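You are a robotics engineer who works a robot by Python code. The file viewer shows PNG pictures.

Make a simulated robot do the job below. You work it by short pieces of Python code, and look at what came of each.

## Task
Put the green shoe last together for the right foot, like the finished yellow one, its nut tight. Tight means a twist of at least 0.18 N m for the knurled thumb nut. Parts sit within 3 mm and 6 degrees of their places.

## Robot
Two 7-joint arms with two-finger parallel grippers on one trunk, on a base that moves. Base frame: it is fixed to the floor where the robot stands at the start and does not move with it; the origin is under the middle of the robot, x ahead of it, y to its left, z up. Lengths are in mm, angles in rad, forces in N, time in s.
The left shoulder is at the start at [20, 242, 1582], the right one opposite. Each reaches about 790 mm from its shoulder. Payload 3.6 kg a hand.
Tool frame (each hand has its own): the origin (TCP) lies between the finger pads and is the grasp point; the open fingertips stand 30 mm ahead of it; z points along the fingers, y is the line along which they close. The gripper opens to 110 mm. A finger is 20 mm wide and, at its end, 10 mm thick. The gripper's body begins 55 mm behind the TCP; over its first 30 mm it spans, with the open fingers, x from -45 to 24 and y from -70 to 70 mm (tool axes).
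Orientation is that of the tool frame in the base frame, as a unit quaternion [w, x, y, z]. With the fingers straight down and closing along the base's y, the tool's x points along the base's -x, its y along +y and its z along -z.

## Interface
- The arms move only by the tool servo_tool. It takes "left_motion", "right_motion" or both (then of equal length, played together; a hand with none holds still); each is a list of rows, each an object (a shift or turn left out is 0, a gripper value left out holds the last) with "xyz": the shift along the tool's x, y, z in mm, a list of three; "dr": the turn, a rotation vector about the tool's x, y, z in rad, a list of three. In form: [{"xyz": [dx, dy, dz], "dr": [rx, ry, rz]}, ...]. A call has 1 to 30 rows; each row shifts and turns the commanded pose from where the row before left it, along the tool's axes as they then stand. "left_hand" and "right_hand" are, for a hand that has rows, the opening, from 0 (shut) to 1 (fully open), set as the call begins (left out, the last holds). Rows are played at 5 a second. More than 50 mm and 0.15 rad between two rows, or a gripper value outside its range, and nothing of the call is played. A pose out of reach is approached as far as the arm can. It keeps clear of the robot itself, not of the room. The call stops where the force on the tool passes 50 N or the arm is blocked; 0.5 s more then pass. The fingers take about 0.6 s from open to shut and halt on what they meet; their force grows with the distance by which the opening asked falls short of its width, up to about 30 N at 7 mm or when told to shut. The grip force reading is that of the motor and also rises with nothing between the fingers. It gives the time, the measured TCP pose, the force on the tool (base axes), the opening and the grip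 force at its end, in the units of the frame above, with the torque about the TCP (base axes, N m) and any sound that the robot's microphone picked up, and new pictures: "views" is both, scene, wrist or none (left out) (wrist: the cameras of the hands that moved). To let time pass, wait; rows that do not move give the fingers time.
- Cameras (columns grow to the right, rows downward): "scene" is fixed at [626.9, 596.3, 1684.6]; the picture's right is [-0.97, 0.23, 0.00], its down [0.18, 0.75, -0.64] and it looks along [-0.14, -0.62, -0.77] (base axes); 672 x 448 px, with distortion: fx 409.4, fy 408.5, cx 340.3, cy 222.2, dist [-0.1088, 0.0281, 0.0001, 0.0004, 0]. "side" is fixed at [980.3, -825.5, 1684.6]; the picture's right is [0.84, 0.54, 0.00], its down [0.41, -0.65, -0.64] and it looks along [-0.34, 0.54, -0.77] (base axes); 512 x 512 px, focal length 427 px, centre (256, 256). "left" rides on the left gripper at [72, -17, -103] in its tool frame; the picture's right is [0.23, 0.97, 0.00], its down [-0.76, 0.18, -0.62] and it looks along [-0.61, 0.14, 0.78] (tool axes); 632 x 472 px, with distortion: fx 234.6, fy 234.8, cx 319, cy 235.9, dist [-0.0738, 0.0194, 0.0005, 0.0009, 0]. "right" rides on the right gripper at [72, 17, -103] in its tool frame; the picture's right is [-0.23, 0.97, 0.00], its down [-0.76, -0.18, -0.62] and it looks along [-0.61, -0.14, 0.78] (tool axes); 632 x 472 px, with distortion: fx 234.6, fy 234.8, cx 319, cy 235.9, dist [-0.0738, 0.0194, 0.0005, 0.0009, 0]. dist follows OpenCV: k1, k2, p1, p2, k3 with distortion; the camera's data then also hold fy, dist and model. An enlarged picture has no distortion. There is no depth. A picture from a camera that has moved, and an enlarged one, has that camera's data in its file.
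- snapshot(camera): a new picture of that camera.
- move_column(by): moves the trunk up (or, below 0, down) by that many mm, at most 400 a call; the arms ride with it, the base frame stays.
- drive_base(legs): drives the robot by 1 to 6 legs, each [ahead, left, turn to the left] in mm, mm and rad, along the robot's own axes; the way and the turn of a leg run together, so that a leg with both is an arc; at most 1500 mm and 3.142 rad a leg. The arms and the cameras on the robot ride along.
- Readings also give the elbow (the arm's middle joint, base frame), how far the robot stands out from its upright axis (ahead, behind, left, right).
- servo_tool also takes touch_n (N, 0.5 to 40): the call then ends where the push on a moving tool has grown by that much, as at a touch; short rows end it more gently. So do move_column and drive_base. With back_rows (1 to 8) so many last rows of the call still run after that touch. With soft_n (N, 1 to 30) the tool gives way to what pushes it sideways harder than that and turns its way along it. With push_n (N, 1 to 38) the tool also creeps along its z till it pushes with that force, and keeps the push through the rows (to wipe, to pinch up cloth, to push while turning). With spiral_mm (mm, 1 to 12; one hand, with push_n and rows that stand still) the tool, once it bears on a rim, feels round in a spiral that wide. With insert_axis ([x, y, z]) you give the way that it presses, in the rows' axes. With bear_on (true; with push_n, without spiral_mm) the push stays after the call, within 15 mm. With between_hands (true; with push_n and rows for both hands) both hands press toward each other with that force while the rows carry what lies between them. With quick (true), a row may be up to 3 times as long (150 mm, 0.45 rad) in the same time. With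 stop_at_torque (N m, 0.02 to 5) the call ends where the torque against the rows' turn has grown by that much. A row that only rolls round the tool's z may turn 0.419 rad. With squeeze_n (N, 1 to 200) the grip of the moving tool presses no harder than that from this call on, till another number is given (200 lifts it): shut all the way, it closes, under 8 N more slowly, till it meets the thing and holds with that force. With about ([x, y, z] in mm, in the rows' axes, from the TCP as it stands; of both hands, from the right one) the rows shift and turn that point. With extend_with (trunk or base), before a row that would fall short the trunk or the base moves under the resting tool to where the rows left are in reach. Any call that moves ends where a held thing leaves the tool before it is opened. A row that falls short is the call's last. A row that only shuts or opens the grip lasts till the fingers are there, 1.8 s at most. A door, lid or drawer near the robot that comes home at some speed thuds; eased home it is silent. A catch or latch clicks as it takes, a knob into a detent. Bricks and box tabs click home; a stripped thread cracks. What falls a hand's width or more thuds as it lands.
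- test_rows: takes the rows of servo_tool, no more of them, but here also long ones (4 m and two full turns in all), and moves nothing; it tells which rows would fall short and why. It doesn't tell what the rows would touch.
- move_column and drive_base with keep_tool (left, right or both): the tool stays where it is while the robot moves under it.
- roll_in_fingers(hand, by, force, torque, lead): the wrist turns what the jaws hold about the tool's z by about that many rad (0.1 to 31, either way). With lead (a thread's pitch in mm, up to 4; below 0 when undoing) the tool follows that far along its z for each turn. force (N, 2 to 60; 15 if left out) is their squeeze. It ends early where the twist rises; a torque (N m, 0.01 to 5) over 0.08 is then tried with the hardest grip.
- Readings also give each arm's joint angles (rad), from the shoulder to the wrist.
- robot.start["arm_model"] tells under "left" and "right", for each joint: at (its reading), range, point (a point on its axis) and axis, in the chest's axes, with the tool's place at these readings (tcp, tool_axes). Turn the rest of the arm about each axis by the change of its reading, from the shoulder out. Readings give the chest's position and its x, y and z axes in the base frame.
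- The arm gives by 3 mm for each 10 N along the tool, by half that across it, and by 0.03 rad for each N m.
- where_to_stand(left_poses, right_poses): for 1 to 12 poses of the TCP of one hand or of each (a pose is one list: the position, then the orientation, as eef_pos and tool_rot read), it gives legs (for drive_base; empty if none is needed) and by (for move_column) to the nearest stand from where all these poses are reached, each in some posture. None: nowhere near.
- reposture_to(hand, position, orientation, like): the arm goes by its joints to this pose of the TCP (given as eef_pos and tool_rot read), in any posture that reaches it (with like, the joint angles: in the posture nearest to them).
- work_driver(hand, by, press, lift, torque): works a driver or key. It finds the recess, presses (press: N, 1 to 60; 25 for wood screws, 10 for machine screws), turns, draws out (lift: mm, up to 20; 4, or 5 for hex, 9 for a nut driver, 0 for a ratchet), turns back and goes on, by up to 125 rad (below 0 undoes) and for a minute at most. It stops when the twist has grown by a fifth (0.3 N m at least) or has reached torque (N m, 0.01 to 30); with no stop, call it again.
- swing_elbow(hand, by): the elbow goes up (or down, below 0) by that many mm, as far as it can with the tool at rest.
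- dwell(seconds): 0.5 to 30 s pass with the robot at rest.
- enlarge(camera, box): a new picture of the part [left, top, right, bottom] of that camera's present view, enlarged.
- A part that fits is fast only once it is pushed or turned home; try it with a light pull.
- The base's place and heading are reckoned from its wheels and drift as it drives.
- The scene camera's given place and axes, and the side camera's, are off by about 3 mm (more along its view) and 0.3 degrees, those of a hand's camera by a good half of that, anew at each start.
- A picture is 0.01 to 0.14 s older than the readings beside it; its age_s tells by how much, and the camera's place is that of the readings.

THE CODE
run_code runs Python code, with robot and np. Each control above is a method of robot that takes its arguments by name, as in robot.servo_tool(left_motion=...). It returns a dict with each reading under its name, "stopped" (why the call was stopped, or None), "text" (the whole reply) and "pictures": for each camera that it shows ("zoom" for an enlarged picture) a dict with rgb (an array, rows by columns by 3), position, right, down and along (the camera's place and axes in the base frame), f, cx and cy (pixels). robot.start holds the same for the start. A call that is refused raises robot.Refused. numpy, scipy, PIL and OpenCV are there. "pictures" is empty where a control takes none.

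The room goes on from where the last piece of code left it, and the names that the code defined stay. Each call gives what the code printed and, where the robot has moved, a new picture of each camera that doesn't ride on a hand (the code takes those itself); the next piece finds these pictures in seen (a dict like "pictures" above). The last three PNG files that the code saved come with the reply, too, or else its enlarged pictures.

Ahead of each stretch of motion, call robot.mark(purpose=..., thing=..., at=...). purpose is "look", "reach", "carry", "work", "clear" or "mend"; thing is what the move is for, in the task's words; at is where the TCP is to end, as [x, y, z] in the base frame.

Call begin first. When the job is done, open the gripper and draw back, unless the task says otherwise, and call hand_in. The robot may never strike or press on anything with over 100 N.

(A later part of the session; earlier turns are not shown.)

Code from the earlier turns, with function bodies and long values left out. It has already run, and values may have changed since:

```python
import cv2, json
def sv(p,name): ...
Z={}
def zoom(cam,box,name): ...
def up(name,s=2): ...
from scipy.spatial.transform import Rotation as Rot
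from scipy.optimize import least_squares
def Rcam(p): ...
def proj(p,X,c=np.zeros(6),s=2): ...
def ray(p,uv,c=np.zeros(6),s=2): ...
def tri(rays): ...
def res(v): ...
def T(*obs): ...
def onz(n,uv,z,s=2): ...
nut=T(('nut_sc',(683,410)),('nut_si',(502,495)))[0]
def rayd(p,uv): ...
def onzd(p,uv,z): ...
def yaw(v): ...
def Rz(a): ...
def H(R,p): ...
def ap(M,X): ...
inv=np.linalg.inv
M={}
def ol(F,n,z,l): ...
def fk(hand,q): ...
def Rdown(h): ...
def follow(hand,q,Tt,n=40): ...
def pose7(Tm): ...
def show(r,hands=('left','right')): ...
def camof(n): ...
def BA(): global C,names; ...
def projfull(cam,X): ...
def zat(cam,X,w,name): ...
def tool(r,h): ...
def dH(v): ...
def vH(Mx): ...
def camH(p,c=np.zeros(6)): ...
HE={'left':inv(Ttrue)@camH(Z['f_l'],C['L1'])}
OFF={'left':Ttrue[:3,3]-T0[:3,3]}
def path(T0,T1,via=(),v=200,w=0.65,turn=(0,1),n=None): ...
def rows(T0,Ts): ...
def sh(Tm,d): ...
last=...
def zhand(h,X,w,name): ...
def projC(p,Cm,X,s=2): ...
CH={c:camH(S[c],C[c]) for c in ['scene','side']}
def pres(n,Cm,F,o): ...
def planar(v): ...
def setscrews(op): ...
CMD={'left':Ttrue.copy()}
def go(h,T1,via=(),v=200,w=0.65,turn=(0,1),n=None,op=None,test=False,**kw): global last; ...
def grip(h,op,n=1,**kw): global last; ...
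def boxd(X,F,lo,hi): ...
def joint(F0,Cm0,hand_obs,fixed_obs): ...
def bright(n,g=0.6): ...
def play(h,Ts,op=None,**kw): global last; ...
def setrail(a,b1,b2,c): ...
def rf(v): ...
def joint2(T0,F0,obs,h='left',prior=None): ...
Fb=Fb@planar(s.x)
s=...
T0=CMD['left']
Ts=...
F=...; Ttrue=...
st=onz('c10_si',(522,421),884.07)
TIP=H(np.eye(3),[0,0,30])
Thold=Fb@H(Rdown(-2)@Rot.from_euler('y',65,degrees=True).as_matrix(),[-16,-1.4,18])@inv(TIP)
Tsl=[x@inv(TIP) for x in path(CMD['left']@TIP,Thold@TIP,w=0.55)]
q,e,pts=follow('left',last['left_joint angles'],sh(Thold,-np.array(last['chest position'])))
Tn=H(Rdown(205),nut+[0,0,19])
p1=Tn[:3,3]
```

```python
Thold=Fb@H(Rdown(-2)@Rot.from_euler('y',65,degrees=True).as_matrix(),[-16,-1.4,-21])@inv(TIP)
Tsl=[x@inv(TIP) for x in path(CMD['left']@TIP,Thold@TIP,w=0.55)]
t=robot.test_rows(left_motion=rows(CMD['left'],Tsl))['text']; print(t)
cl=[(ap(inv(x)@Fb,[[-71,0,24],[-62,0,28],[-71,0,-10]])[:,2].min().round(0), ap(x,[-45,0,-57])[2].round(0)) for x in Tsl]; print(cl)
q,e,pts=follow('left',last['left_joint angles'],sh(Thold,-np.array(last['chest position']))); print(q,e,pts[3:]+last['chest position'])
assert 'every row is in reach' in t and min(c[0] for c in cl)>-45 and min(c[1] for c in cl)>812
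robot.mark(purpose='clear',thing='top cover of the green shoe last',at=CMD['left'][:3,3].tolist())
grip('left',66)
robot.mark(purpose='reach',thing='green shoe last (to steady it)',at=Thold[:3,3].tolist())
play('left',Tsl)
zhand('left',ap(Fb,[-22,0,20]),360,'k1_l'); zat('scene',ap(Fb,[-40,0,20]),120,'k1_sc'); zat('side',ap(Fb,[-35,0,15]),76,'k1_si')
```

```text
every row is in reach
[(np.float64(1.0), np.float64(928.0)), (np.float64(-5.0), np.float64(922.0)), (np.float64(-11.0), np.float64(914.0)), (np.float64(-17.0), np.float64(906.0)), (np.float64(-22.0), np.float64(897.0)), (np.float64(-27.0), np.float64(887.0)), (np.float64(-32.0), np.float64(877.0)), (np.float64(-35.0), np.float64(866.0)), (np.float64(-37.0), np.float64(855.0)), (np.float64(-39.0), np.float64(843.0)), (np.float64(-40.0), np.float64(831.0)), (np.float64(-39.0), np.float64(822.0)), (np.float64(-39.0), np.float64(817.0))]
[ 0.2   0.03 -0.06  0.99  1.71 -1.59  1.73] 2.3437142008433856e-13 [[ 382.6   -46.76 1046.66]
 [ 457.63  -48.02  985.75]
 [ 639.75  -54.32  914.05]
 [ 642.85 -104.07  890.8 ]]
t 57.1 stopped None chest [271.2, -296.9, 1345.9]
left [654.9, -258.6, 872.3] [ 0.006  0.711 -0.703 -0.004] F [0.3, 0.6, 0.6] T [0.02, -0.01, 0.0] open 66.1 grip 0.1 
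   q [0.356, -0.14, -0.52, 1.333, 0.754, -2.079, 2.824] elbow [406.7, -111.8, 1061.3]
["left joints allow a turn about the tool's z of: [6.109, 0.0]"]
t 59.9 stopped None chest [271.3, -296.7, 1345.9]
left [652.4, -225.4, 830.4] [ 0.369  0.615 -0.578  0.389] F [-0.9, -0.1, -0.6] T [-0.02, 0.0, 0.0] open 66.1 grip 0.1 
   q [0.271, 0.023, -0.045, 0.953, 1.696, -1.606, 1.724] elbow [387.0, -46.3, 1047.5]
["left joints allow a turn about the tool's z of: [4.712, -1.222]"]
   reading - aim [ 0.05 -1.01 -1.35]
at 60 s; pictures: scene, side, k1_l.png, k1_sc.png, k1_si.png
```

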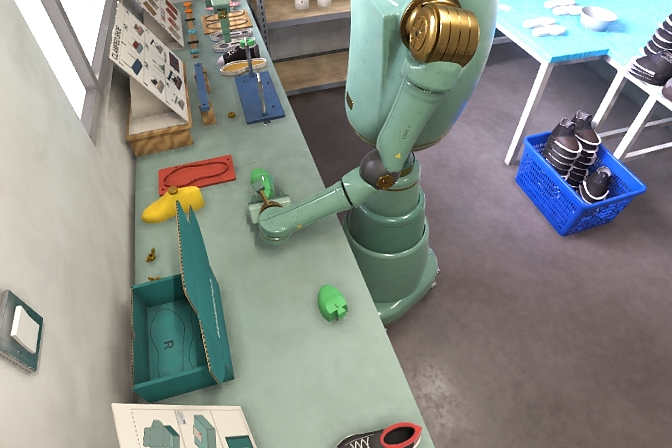

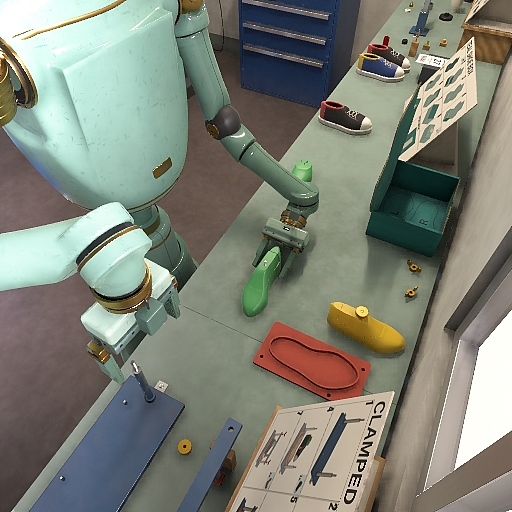

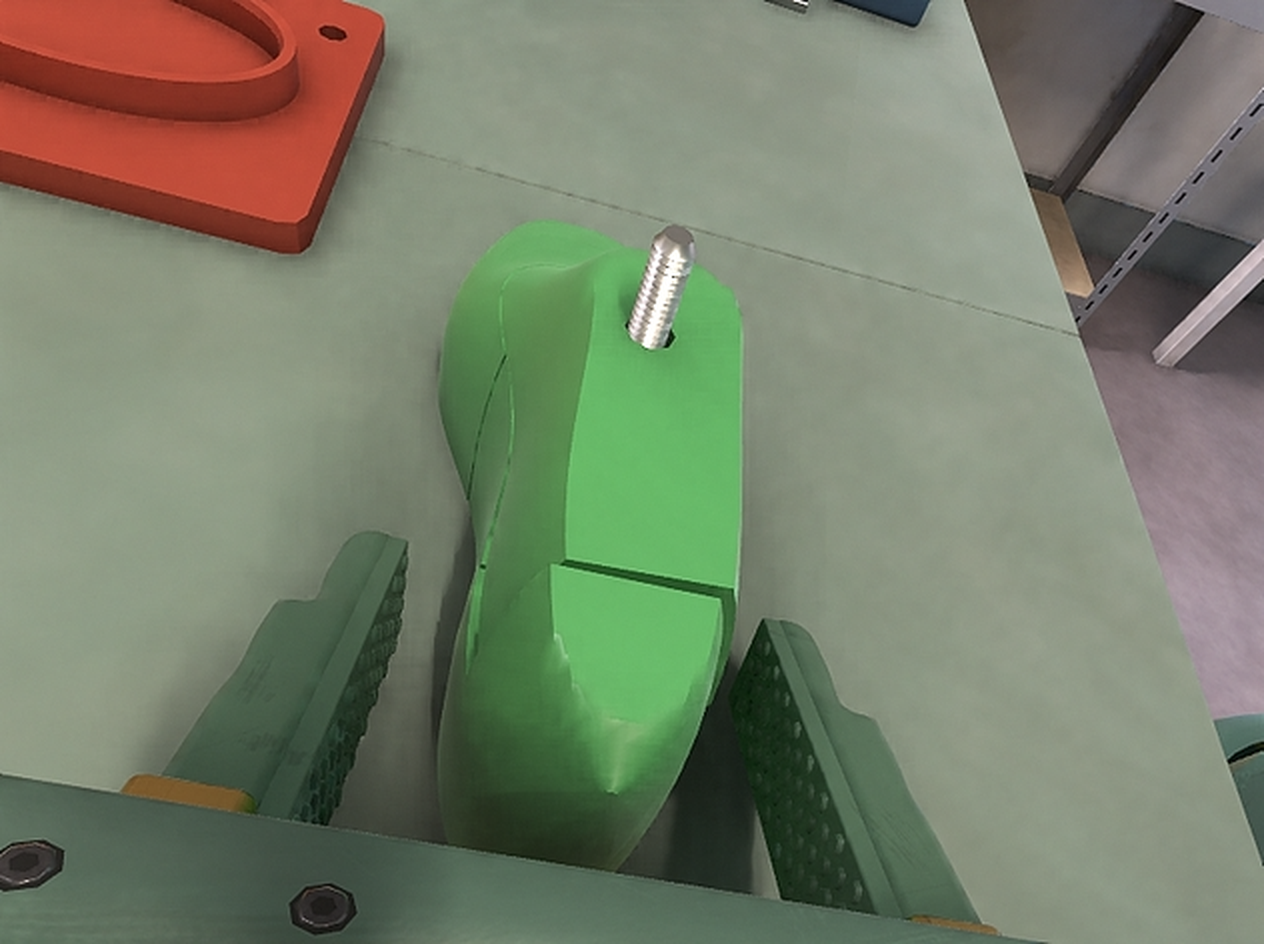

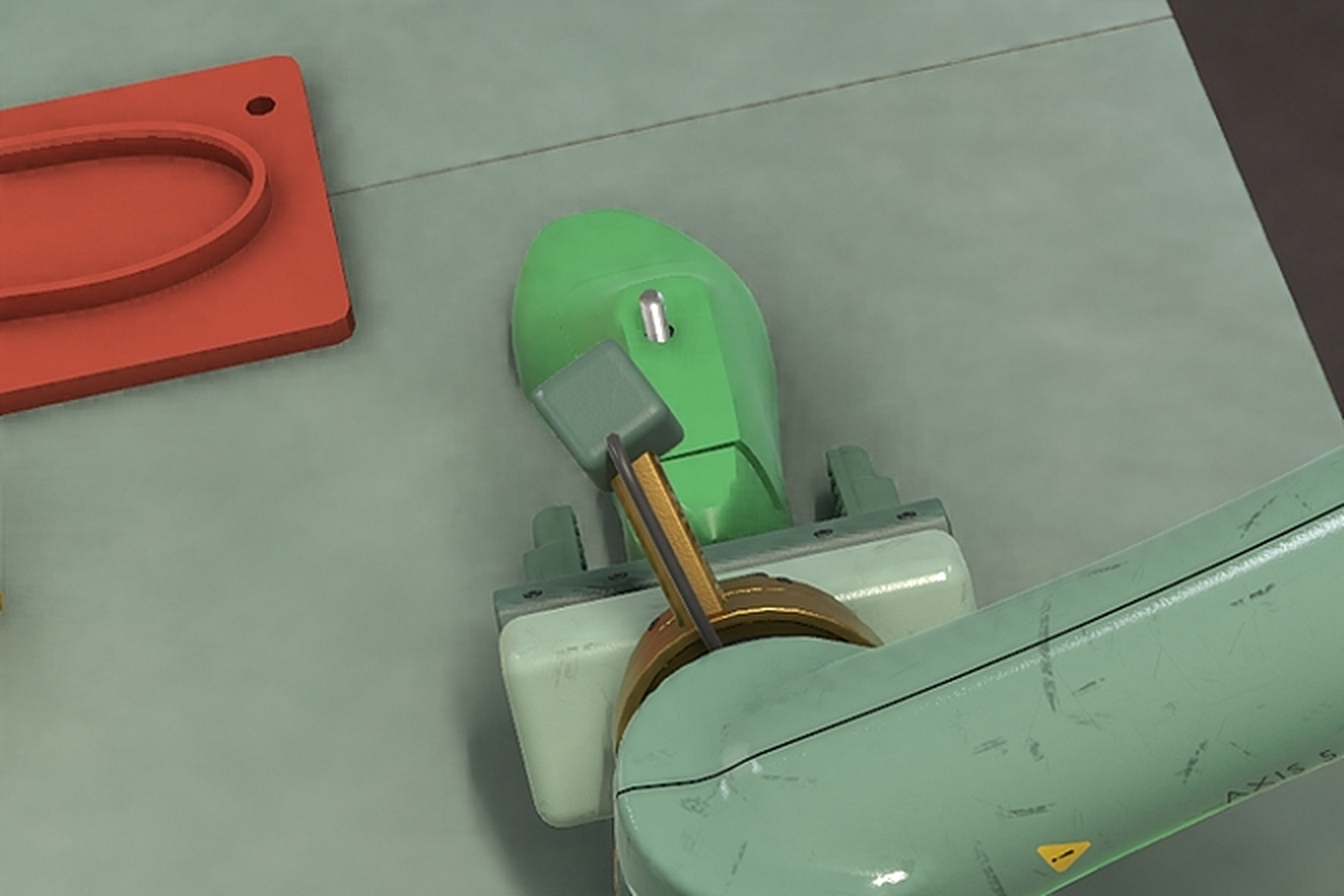

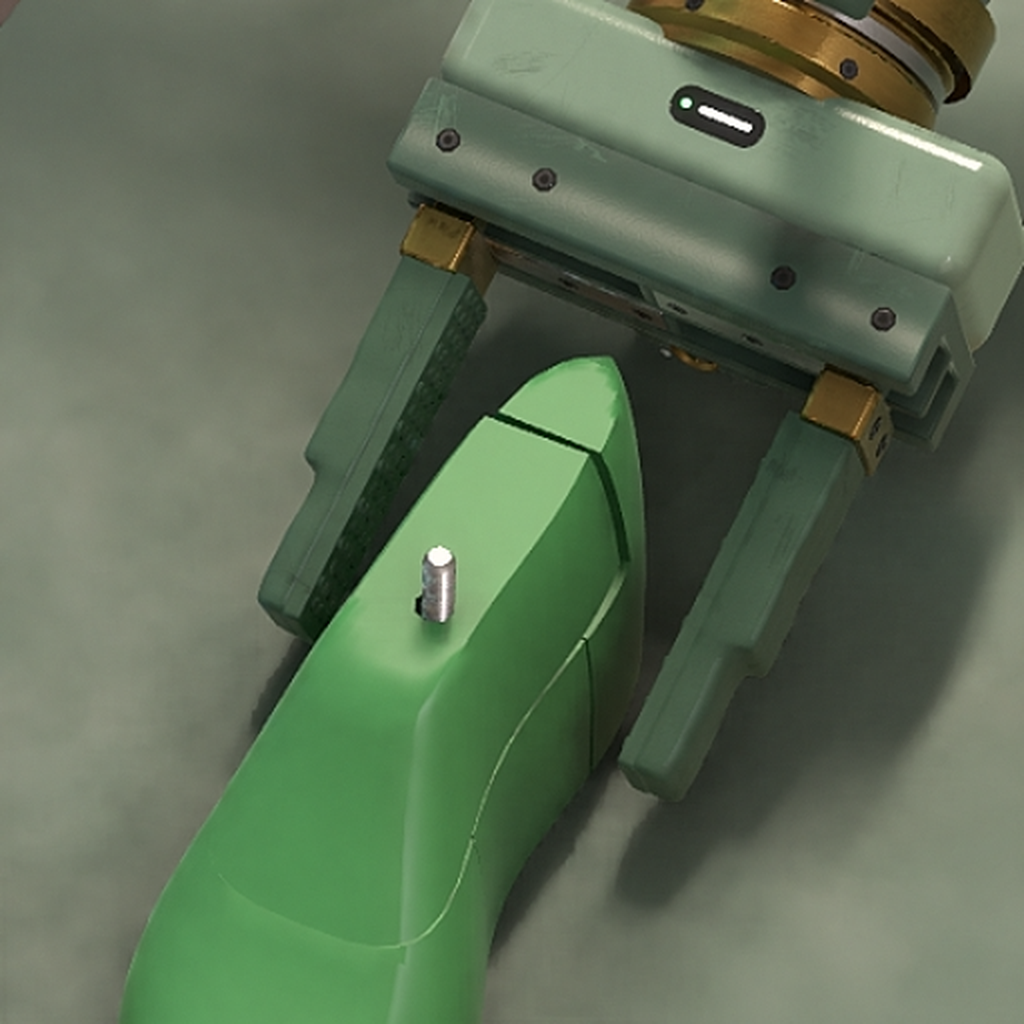

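```python
grip('left',0)
robot.mark(purpose='reach',thing='knurled thumb nut',at=Tn[:3,3].tolist())
p1=Tn[:3,3]
go('right',sh(Tn,[0,0,38]),via=[p1+[0,0,230],p1+[0,0,120]],turn=(0,.55),v=170,op=44)
zhand('right',nut,220,'n2_r'); zat('scene',nut+[0,0,85],78,'n2_sc'); zat('side',nut+[0,0,80],120,'n2_si')
print(last['left_wrist_force'],last['left_eef_pos'])
```

```text
t 60.9 stopped None chest [271.3, -296.7, 1345.9]
left [652.3, -225.3, 830.4] [ 0.367  0.613 -0.581  0.389] F [-0.4, -0.7, -0.4] T [0.03, 0.01, -0.03] open 42.3 grip 30.1 
   q [0.269, 0.023, -0.045, 0.958, 1.695, -1.604, 1.719] elbow [390.1, -49.1, 1047.6]
["left joints allow a turn about the tool's z of: [4.712, -1.222]"]
t 63.7 stopped None chest [271.4, -296.8, 1345.9]
right [740.4, -694.7, 872.7] [-0.002 -0.219  0.976  0.002] F [0.8, 0.5, 0.4] T [0.05, -0.03, -0.02] open 44.3 grip 0.0 
   q [0.794, 0.731, -1.028, 1.023, 1.518, -1.457, 0.195] elbow [477.1, -725.6, 1174.3]
["right joints allow a turn about the tool's z of: [2.793, -3.142]"]
   rows 11 reading - aim [ 3.17 -0.1   0.55] [-0.27  0.17 -0.29]
[-0.5, 0.2, -0.8] [652.5, -225.4, 830.5]
at 64 s; pictures: scene, side, n2_r.png, n2_sc.png, n2_si.png
```

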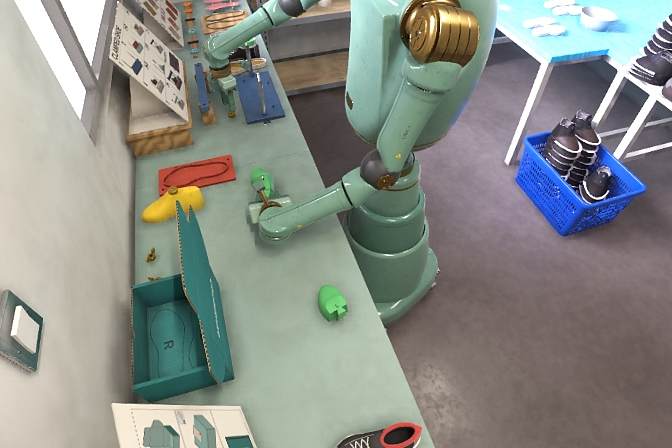

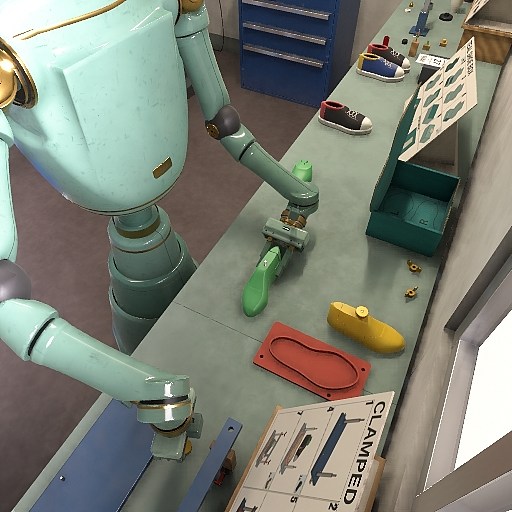

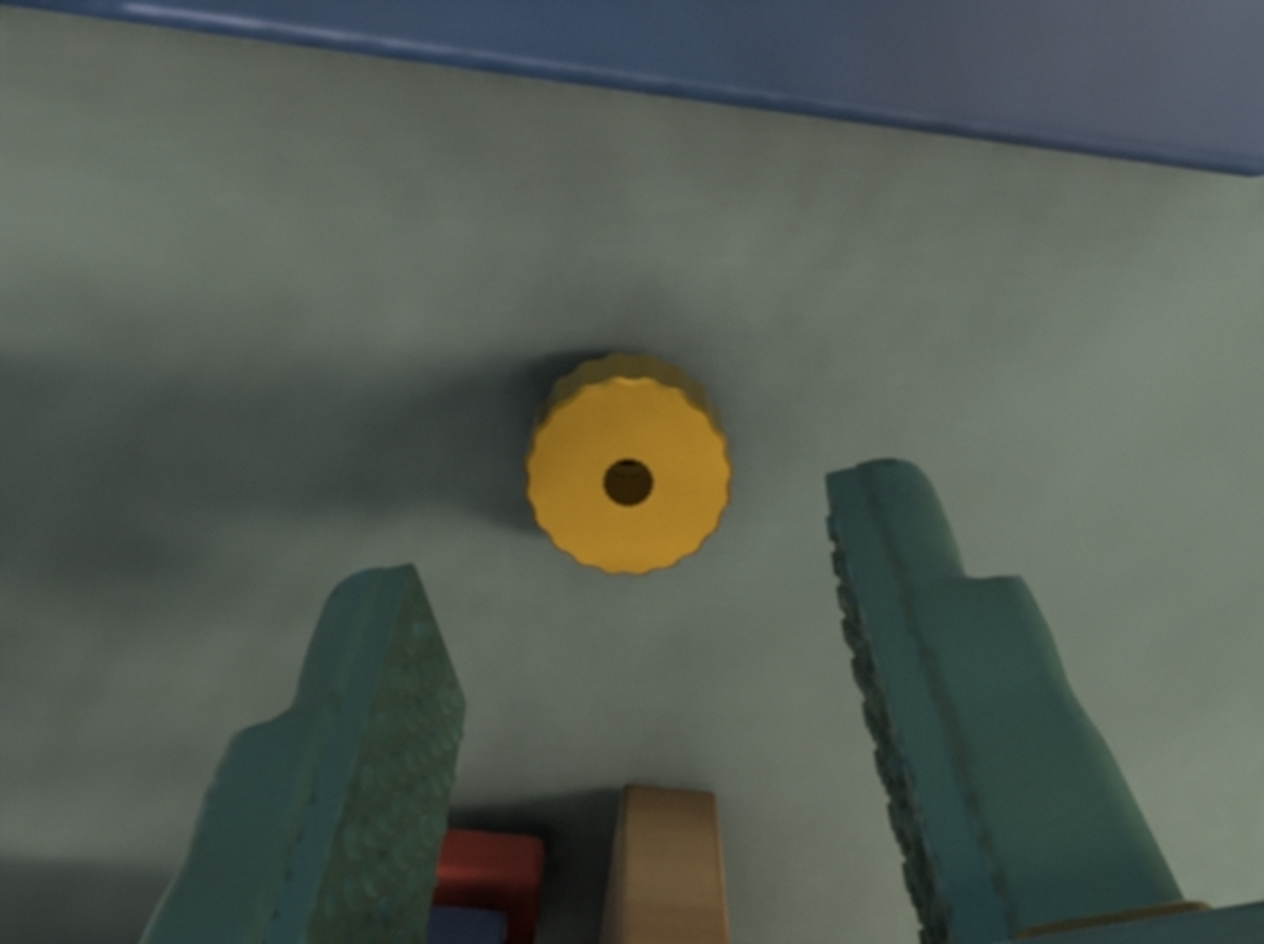

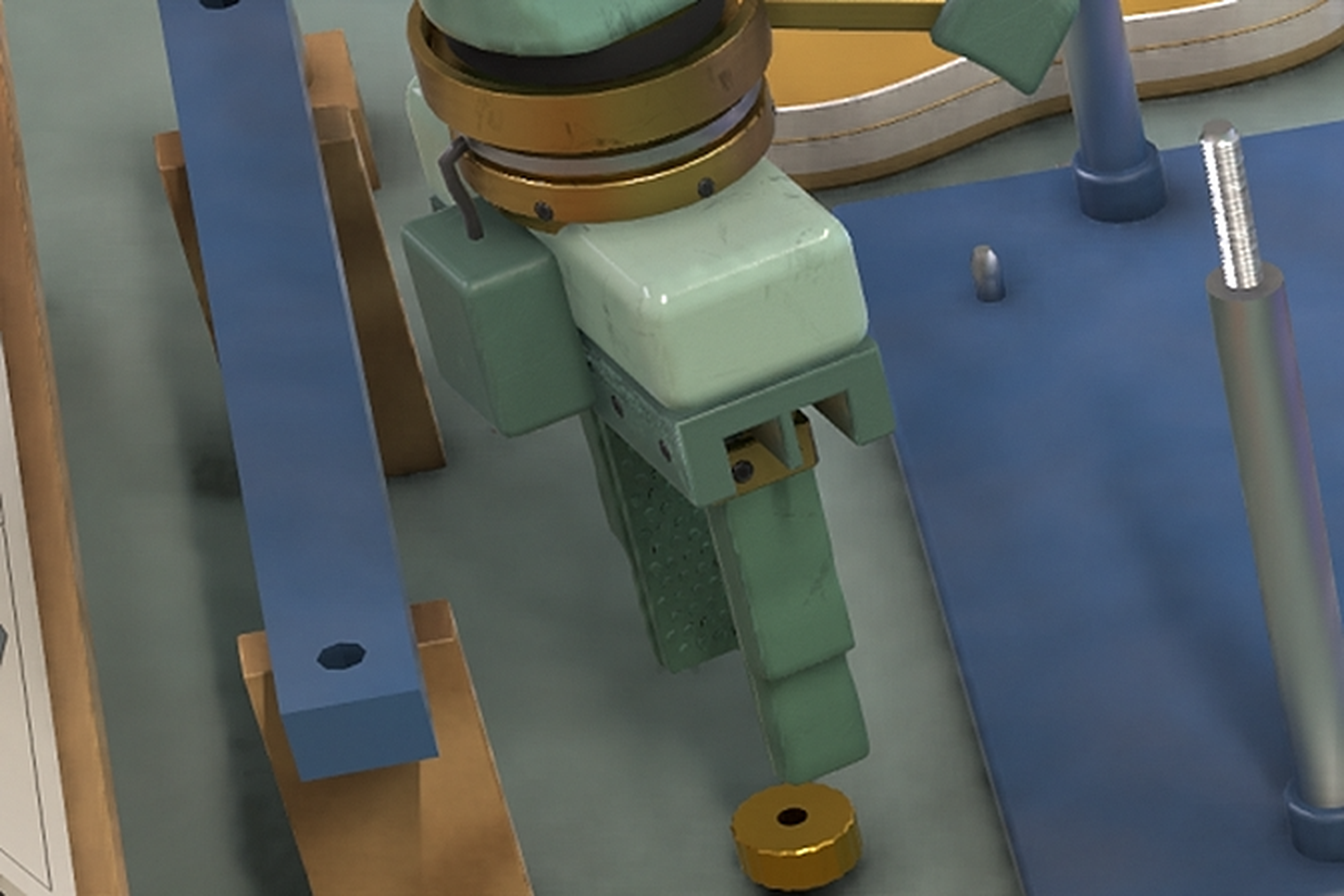

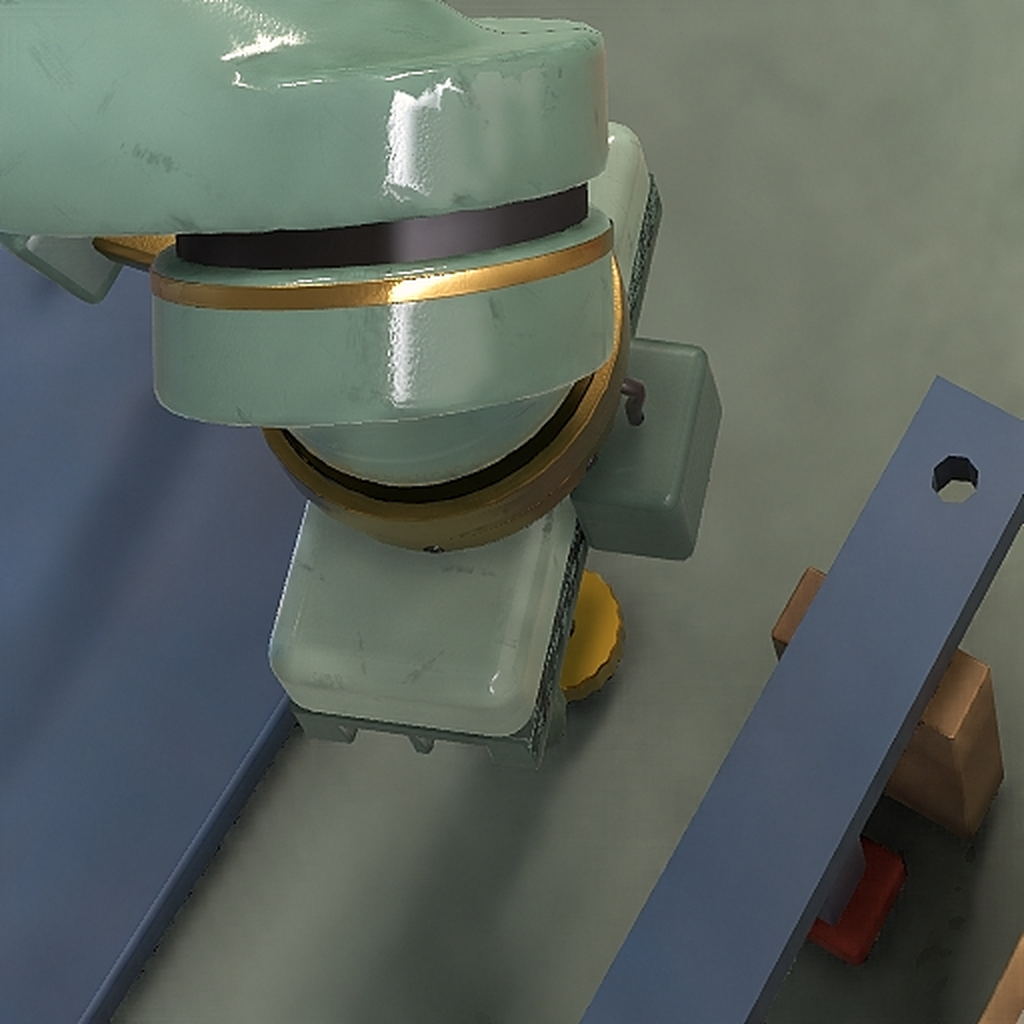

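```python
zoom('right',[120,120,520,419],'cal_r'); up('cal_r')
print('left check',pres('k1_l',HE['left'],np.eye(4),dict(rf1=(323,908),rf0=(23,863))),pres('f_l',HE['left'],np.eye(4),dict(rf1=(313,768),rf2=(1063,878))))
zat('scene',nut+[0,0,40],48,'n3_sc')
```

```text
left check [-3.34  2.07 -4.46  2.39] [-4.24  1.59  1.55  3.74]
at 64 s; pictures: cal_r.png, n3_sc.png
```

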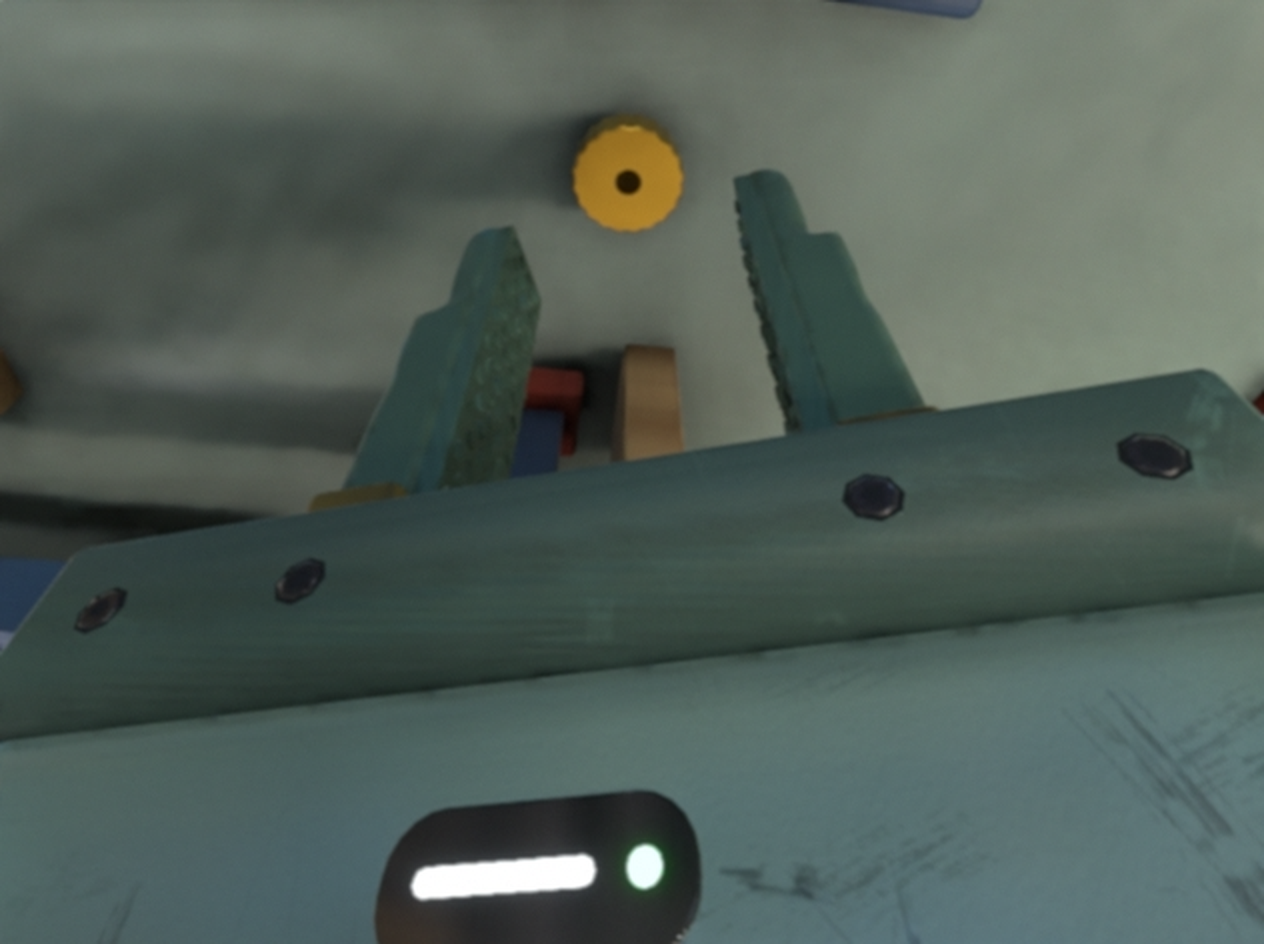

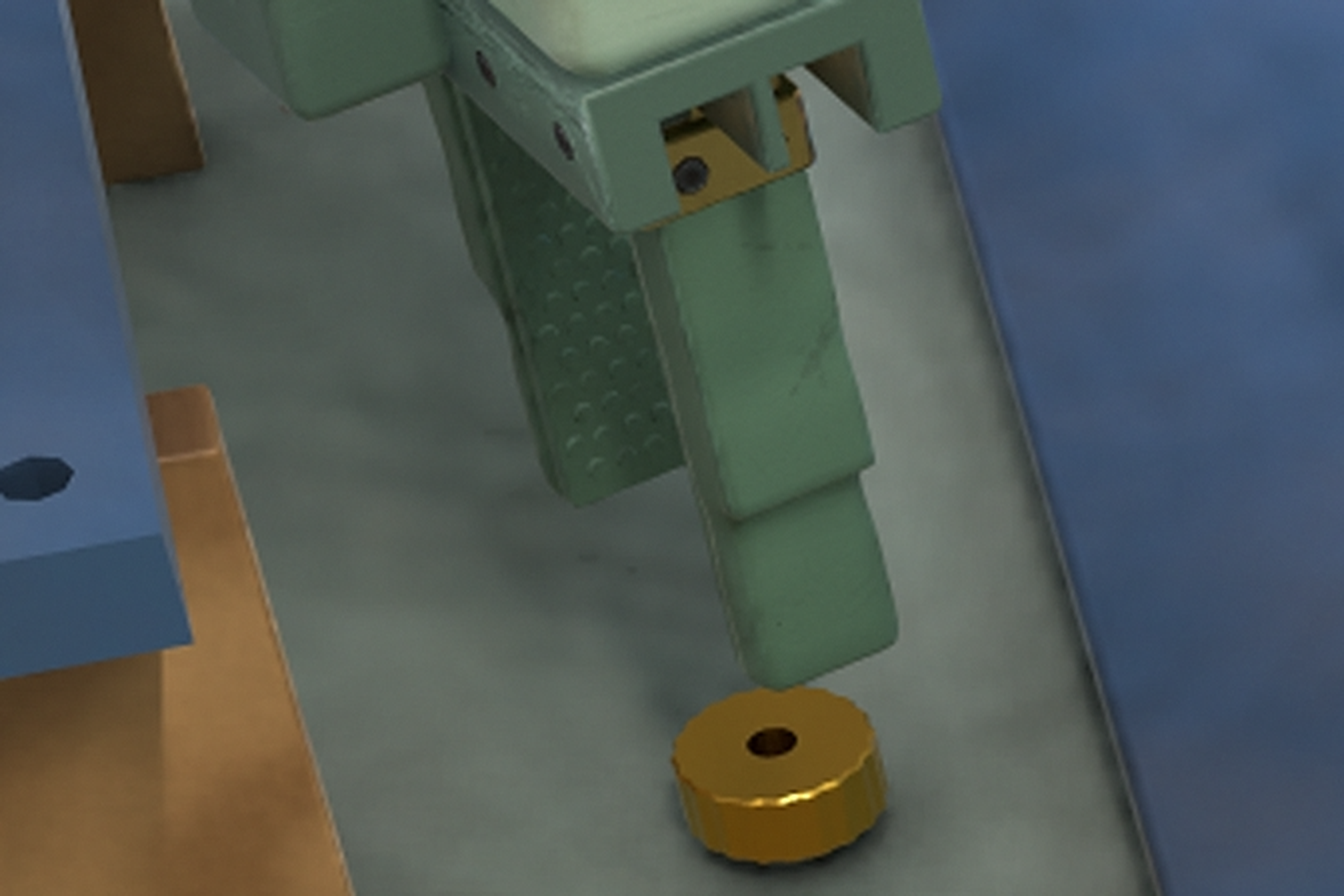

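```python
nut=T(('nut_sc',(683,410)),('nut_si',(502,495)))[0]; M['nut']=nut; print(nut,pres('n3_sc',CH['scene'],np.eye(4),dict(nut=(772,742))))
def setpads(op):
    o=op/2; setscrews(op); M.update(pfn=np.array([9.8,-o,29.7]),pbn=np.array([-9.8,-o,29.7]),pfp=np.array([9.8,o,29.7]),pbp=np.array([-9.8,o,29.7]))
setpads(44.1); I4=np.eye(4); HE0=HE['right'].copy(); T0=tool(last,'right')
def rf(v):
    He=HE0@dH(v[:6]); Tt=T0@dH(v[6:])
    return np.r_[pres('cal_r',He,I4,dict(rf0=(100,609),rf1=(300,580),rf2=(874,497),rf3=(1155,455)))/2,pres('n2_r',He,I4,dict(pfn=(414,564),pbn=(466,703),pfp=(825,474)))/1.5,
      pres('n2_r',Tt@He,I4,dict(nut=(628.5,482))),pres('n3_sc',CH['scene'],Tt,dict(rb2=(486,68),rb3=(564,140),s1=(691,175),pbn=(577,508)))/1.5,v[:3]/2,v[3:6]/.003,v[9:]/.004]
s=least_squares(rf,np.zeros(12),x_scale=[1,1,1,.01,.01,.01]*2); print(s.fun.round(1)); HE['right']=HE0@dH(s.x[:6]); Ttrue=T0@dH(s.x[6:])
print(HE['right'][:3,3],'off',Ttrue[:3,3]-T0[:3,3],np.degrees(s.x[9:]),'nut in tool',ap(inv(Ttrue),nut),'vs aim',vH(inv(CMD['right'])@Ttrue), Ttrue[:3,3])
```

```text
[ 735.08 -696.05  816.37] [-0.2  -0.23]
[-0.6  0.3 -0.5  0.2  0.4 -0.1  0.4  0.4  3.  -2.8  3.8  1.4 -6.   0.4 -0.1  0.2 -0.4 -0.6 -0.  -1.2  0.3  2.5 -0.3 -0.8 -0.3  0.3  2.1 -0.4  0.9
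 -0.7 -0.8  0.2 -0.6]
[  69.06   15.77 -100.05] off [-4.62 -0.99  3.37] [-0.17  0.05 -0.13] nut in tool [ 0.55 -0.49 59.71] vs aim [-0.67  0.14 -2.93 -0.45  0.22 -0.43] [ 735.78 -695.69  876.07]
at 64 s; pictures: none, as the robot has not moved
```

```python
OFF['right']=np.array([-3.8,-1.2,3.0]); CMD['right']=H(CMD['right'][:3,:3],Ttrue[:3,3])
Tn=H(Rdown(205),nut+[0,0,19.8])
robot.mark(purpose='reach',thing='knurled thumb nut',at=Tn[:3,3].tolist())
go('right',Tn,v=70)
zhand('right',nut,150,'n4_r'); zat('scene',nut+[0,0,35],54,'n4_sc')
```

```text
t 65.2 stopped None chest [271.4, -296.7, 1345.9]
right [735.7, -695.3, 830.1] [-0.002 -0.219  0.976  0.002] F [-0.5, 0.5, -0.5] T [0.03, 0.02, -0.01] open 44.3 grip 0.1 
   q [0.773, 0.634, -1.023, 0.826, 1.464, -1.335, 0.056] elbow [481.7, -702.6, 1157.1]
["right joints allow a turn about the tool's z of: [2.967, -2.967]"]
   rows 5 reading - aim [-3.18 -0.45 -3.07] [-0.27  0.17 -0.29]
at 65 s; pictures: scene, side, n4_r.png, n4_sc.png
```

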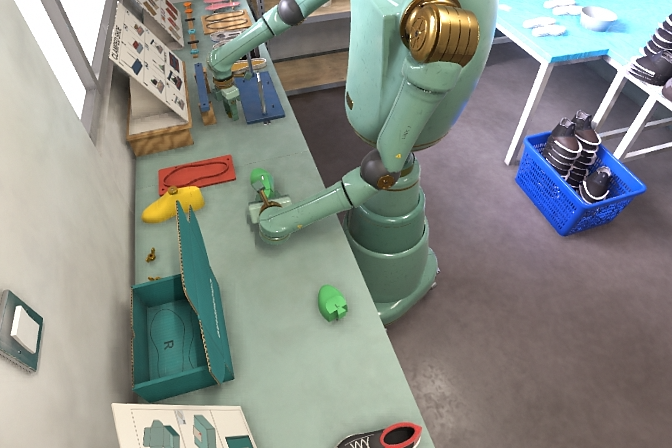

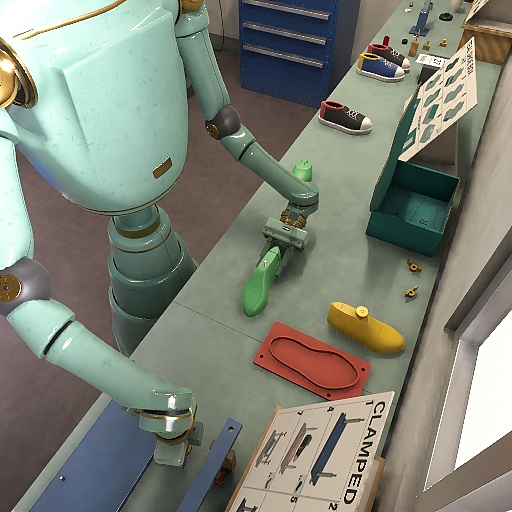

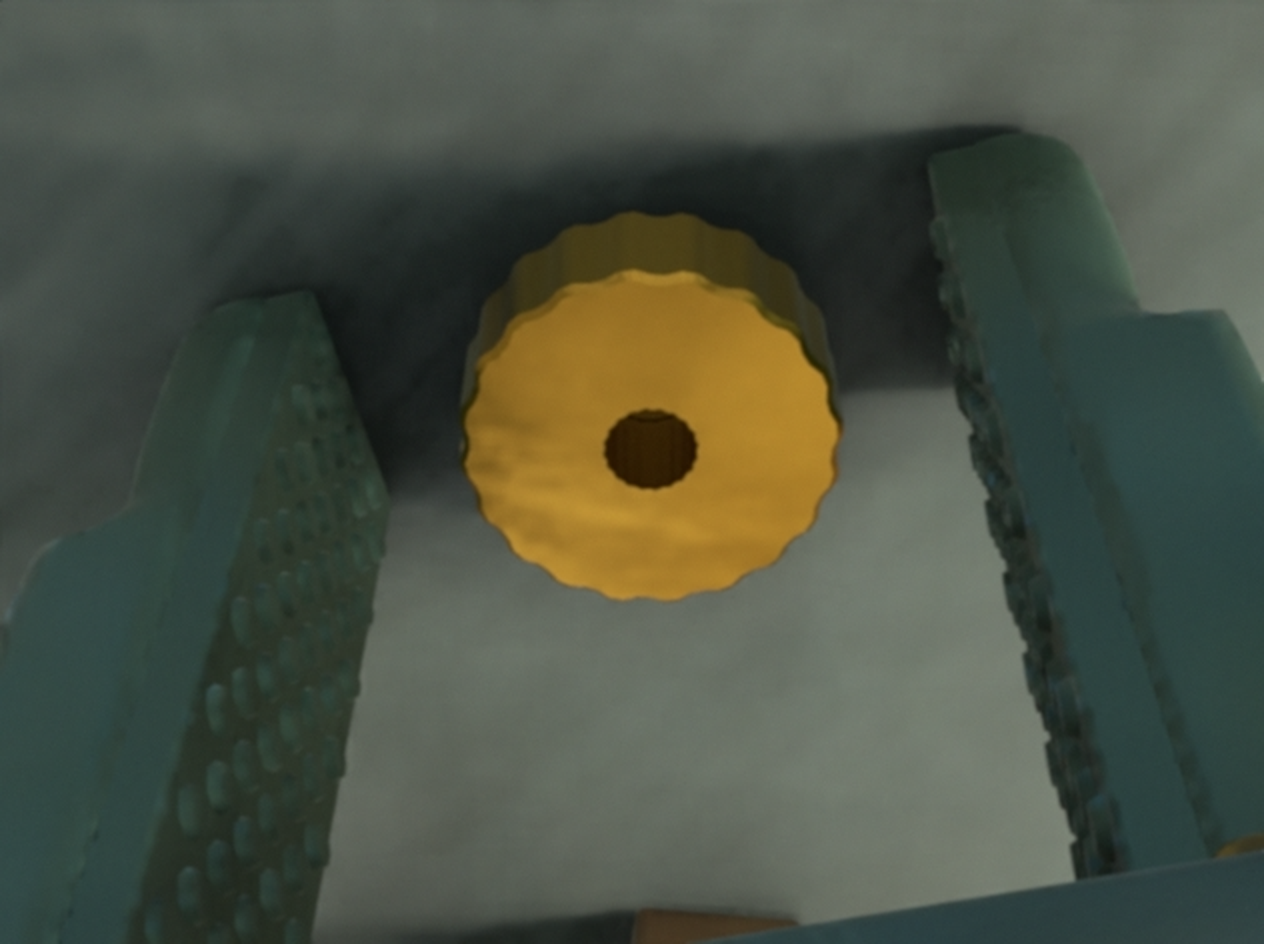

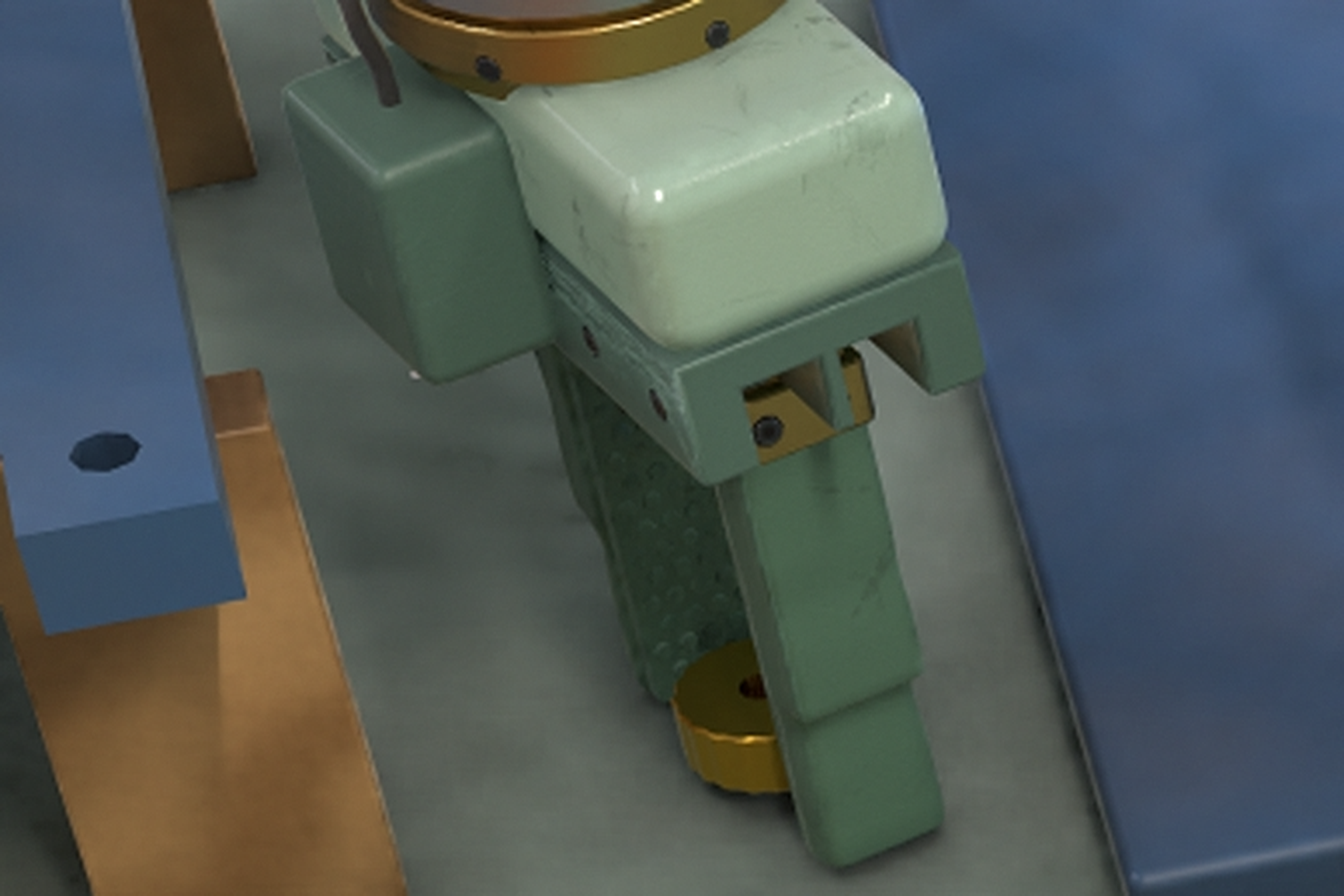

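```python
T0=tool(last,'right')
s=least_squares(lambda v:np.r_[pres('n4_r',T0@dH(v)@HE['right'],I4,dict(nut=(650.5,449))),pres('n4_sc',CH['scene'],T0@dH(v),dict(rb2=(590,341),rb3=(658,405),s1=(767,431))),v[3:]/.003],np.zeros(6),x_scale=[1,1,1,.01,.01,.01]); Ttrue=T0@dH(s.x)
print(s.fun.round(1),'off',Ttrue[:3,3]-T0[:3,3],np.degrees(s.x[3:]),'nut in tool',ap(inv(Ttrue),nut),Ttrue[:3,3])
def onplane(n,Cm,uv,z):
    p=Z[n]; d=Cm[:3,:3]@np.array([(uv[0]/2-p['cx'])/p['f'],(uv[1]/2-p['cy'])/p['f'],1]); o=Cm[:3,3]; return o+d*(z-o[2])/d[2]
for z in [16,18,20]:
    c=onplane('n4_r',HE['right'],(650.5,449),z); print(c,[np.linalg.norm(onplane('n4_r',HE['right'],uv,z+.5)[:2]-c[:2]).round(2) for uv in [(460,450),(844,430),(668,602),(620,600)]])
```

```text
[ 0.1 -0.1 -0.5 -1.4  0.2 -1.3  0.5  2.8 -0.1  1.4 -0.3] off [-2.45 -1.89  4.39] [-0.01  0.24 -0.04] nut in tool [-2.28  0.15 18.11] [ 733.25 -697.19  834.49]
[-1.01  0.43 16.  ] [np.float64(13.33), np.float64(13.49), np.float64(13.62), np.float64(13.55)]
[-2.22  0.16 18.  ] [np.float64(13.56), np.float64(13.72), np.float64(13.85), np.float64(13.78)]
[-3.42 -0.1  20.  ] [np.float64(13.79), np.float64(13.96), np.float64(14.08), np.float64(14.01)]
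at 65 s; pictures: none, as the robot has not moved
```

```python
go('right',CMD['right']@H(np.eye(3),[-2.1,0.1,-1.2]),n=1)
def holepx(n,guess=None,r=110):
    a=Z[n]['rgb'].astype('f4'); g=cv2.GaussianBlur(a[...,0],(0,0),1.0); yel=((a[...,0]-a[...,2])>55).astype('uint8')
    cs,hi=cv2.findContours(yel,cv2.RETR_CCOMP,cv2.CHAIN_APPROX_NONE); inner=[c for c,h in zip(cs,hi[0]) if h[3]>=0]
    c=max(inner,key=cv2.contourArea); e=cv2.fitEllipse(c); return (np.array(e[0])+.5)*2
zhand('right',nut,150,'n5_r'); uv=holepx('n5_r'); c=onplane('n5_r',HE['right'],uv,19.3); print(uv,c)
zat('scene',nut+[0,0,35],54,'n5_sc')
```

```text
t 65.6 stopped None chest [271.4, -296.7, 1345.9]
right [738.5, -695.0, 832.6] [-0.001 -0.218  0.976  0.002] F [-0.2, 0.5, -0.3] T [-0.01, -0.01, -0.02] open 44.3 grip 0.1 
   q [0.778, 0.632, -1.023, 0.824, 1.466, -1.34, 0.059] elbow [483.7, -700.0, 1157.2]
["right joints allow a turn about the tool's z of: [2.967, -2.967]"]
   rows 1 reading - aim [-2.25 -1.13 -1.77] [-0.25  0.06 -0.18]
[640.37 475.69] [-0.35  0.45 19.3 ]
at 66 s; pictures: scene, side, n5_r.png, n5_sc.png
```

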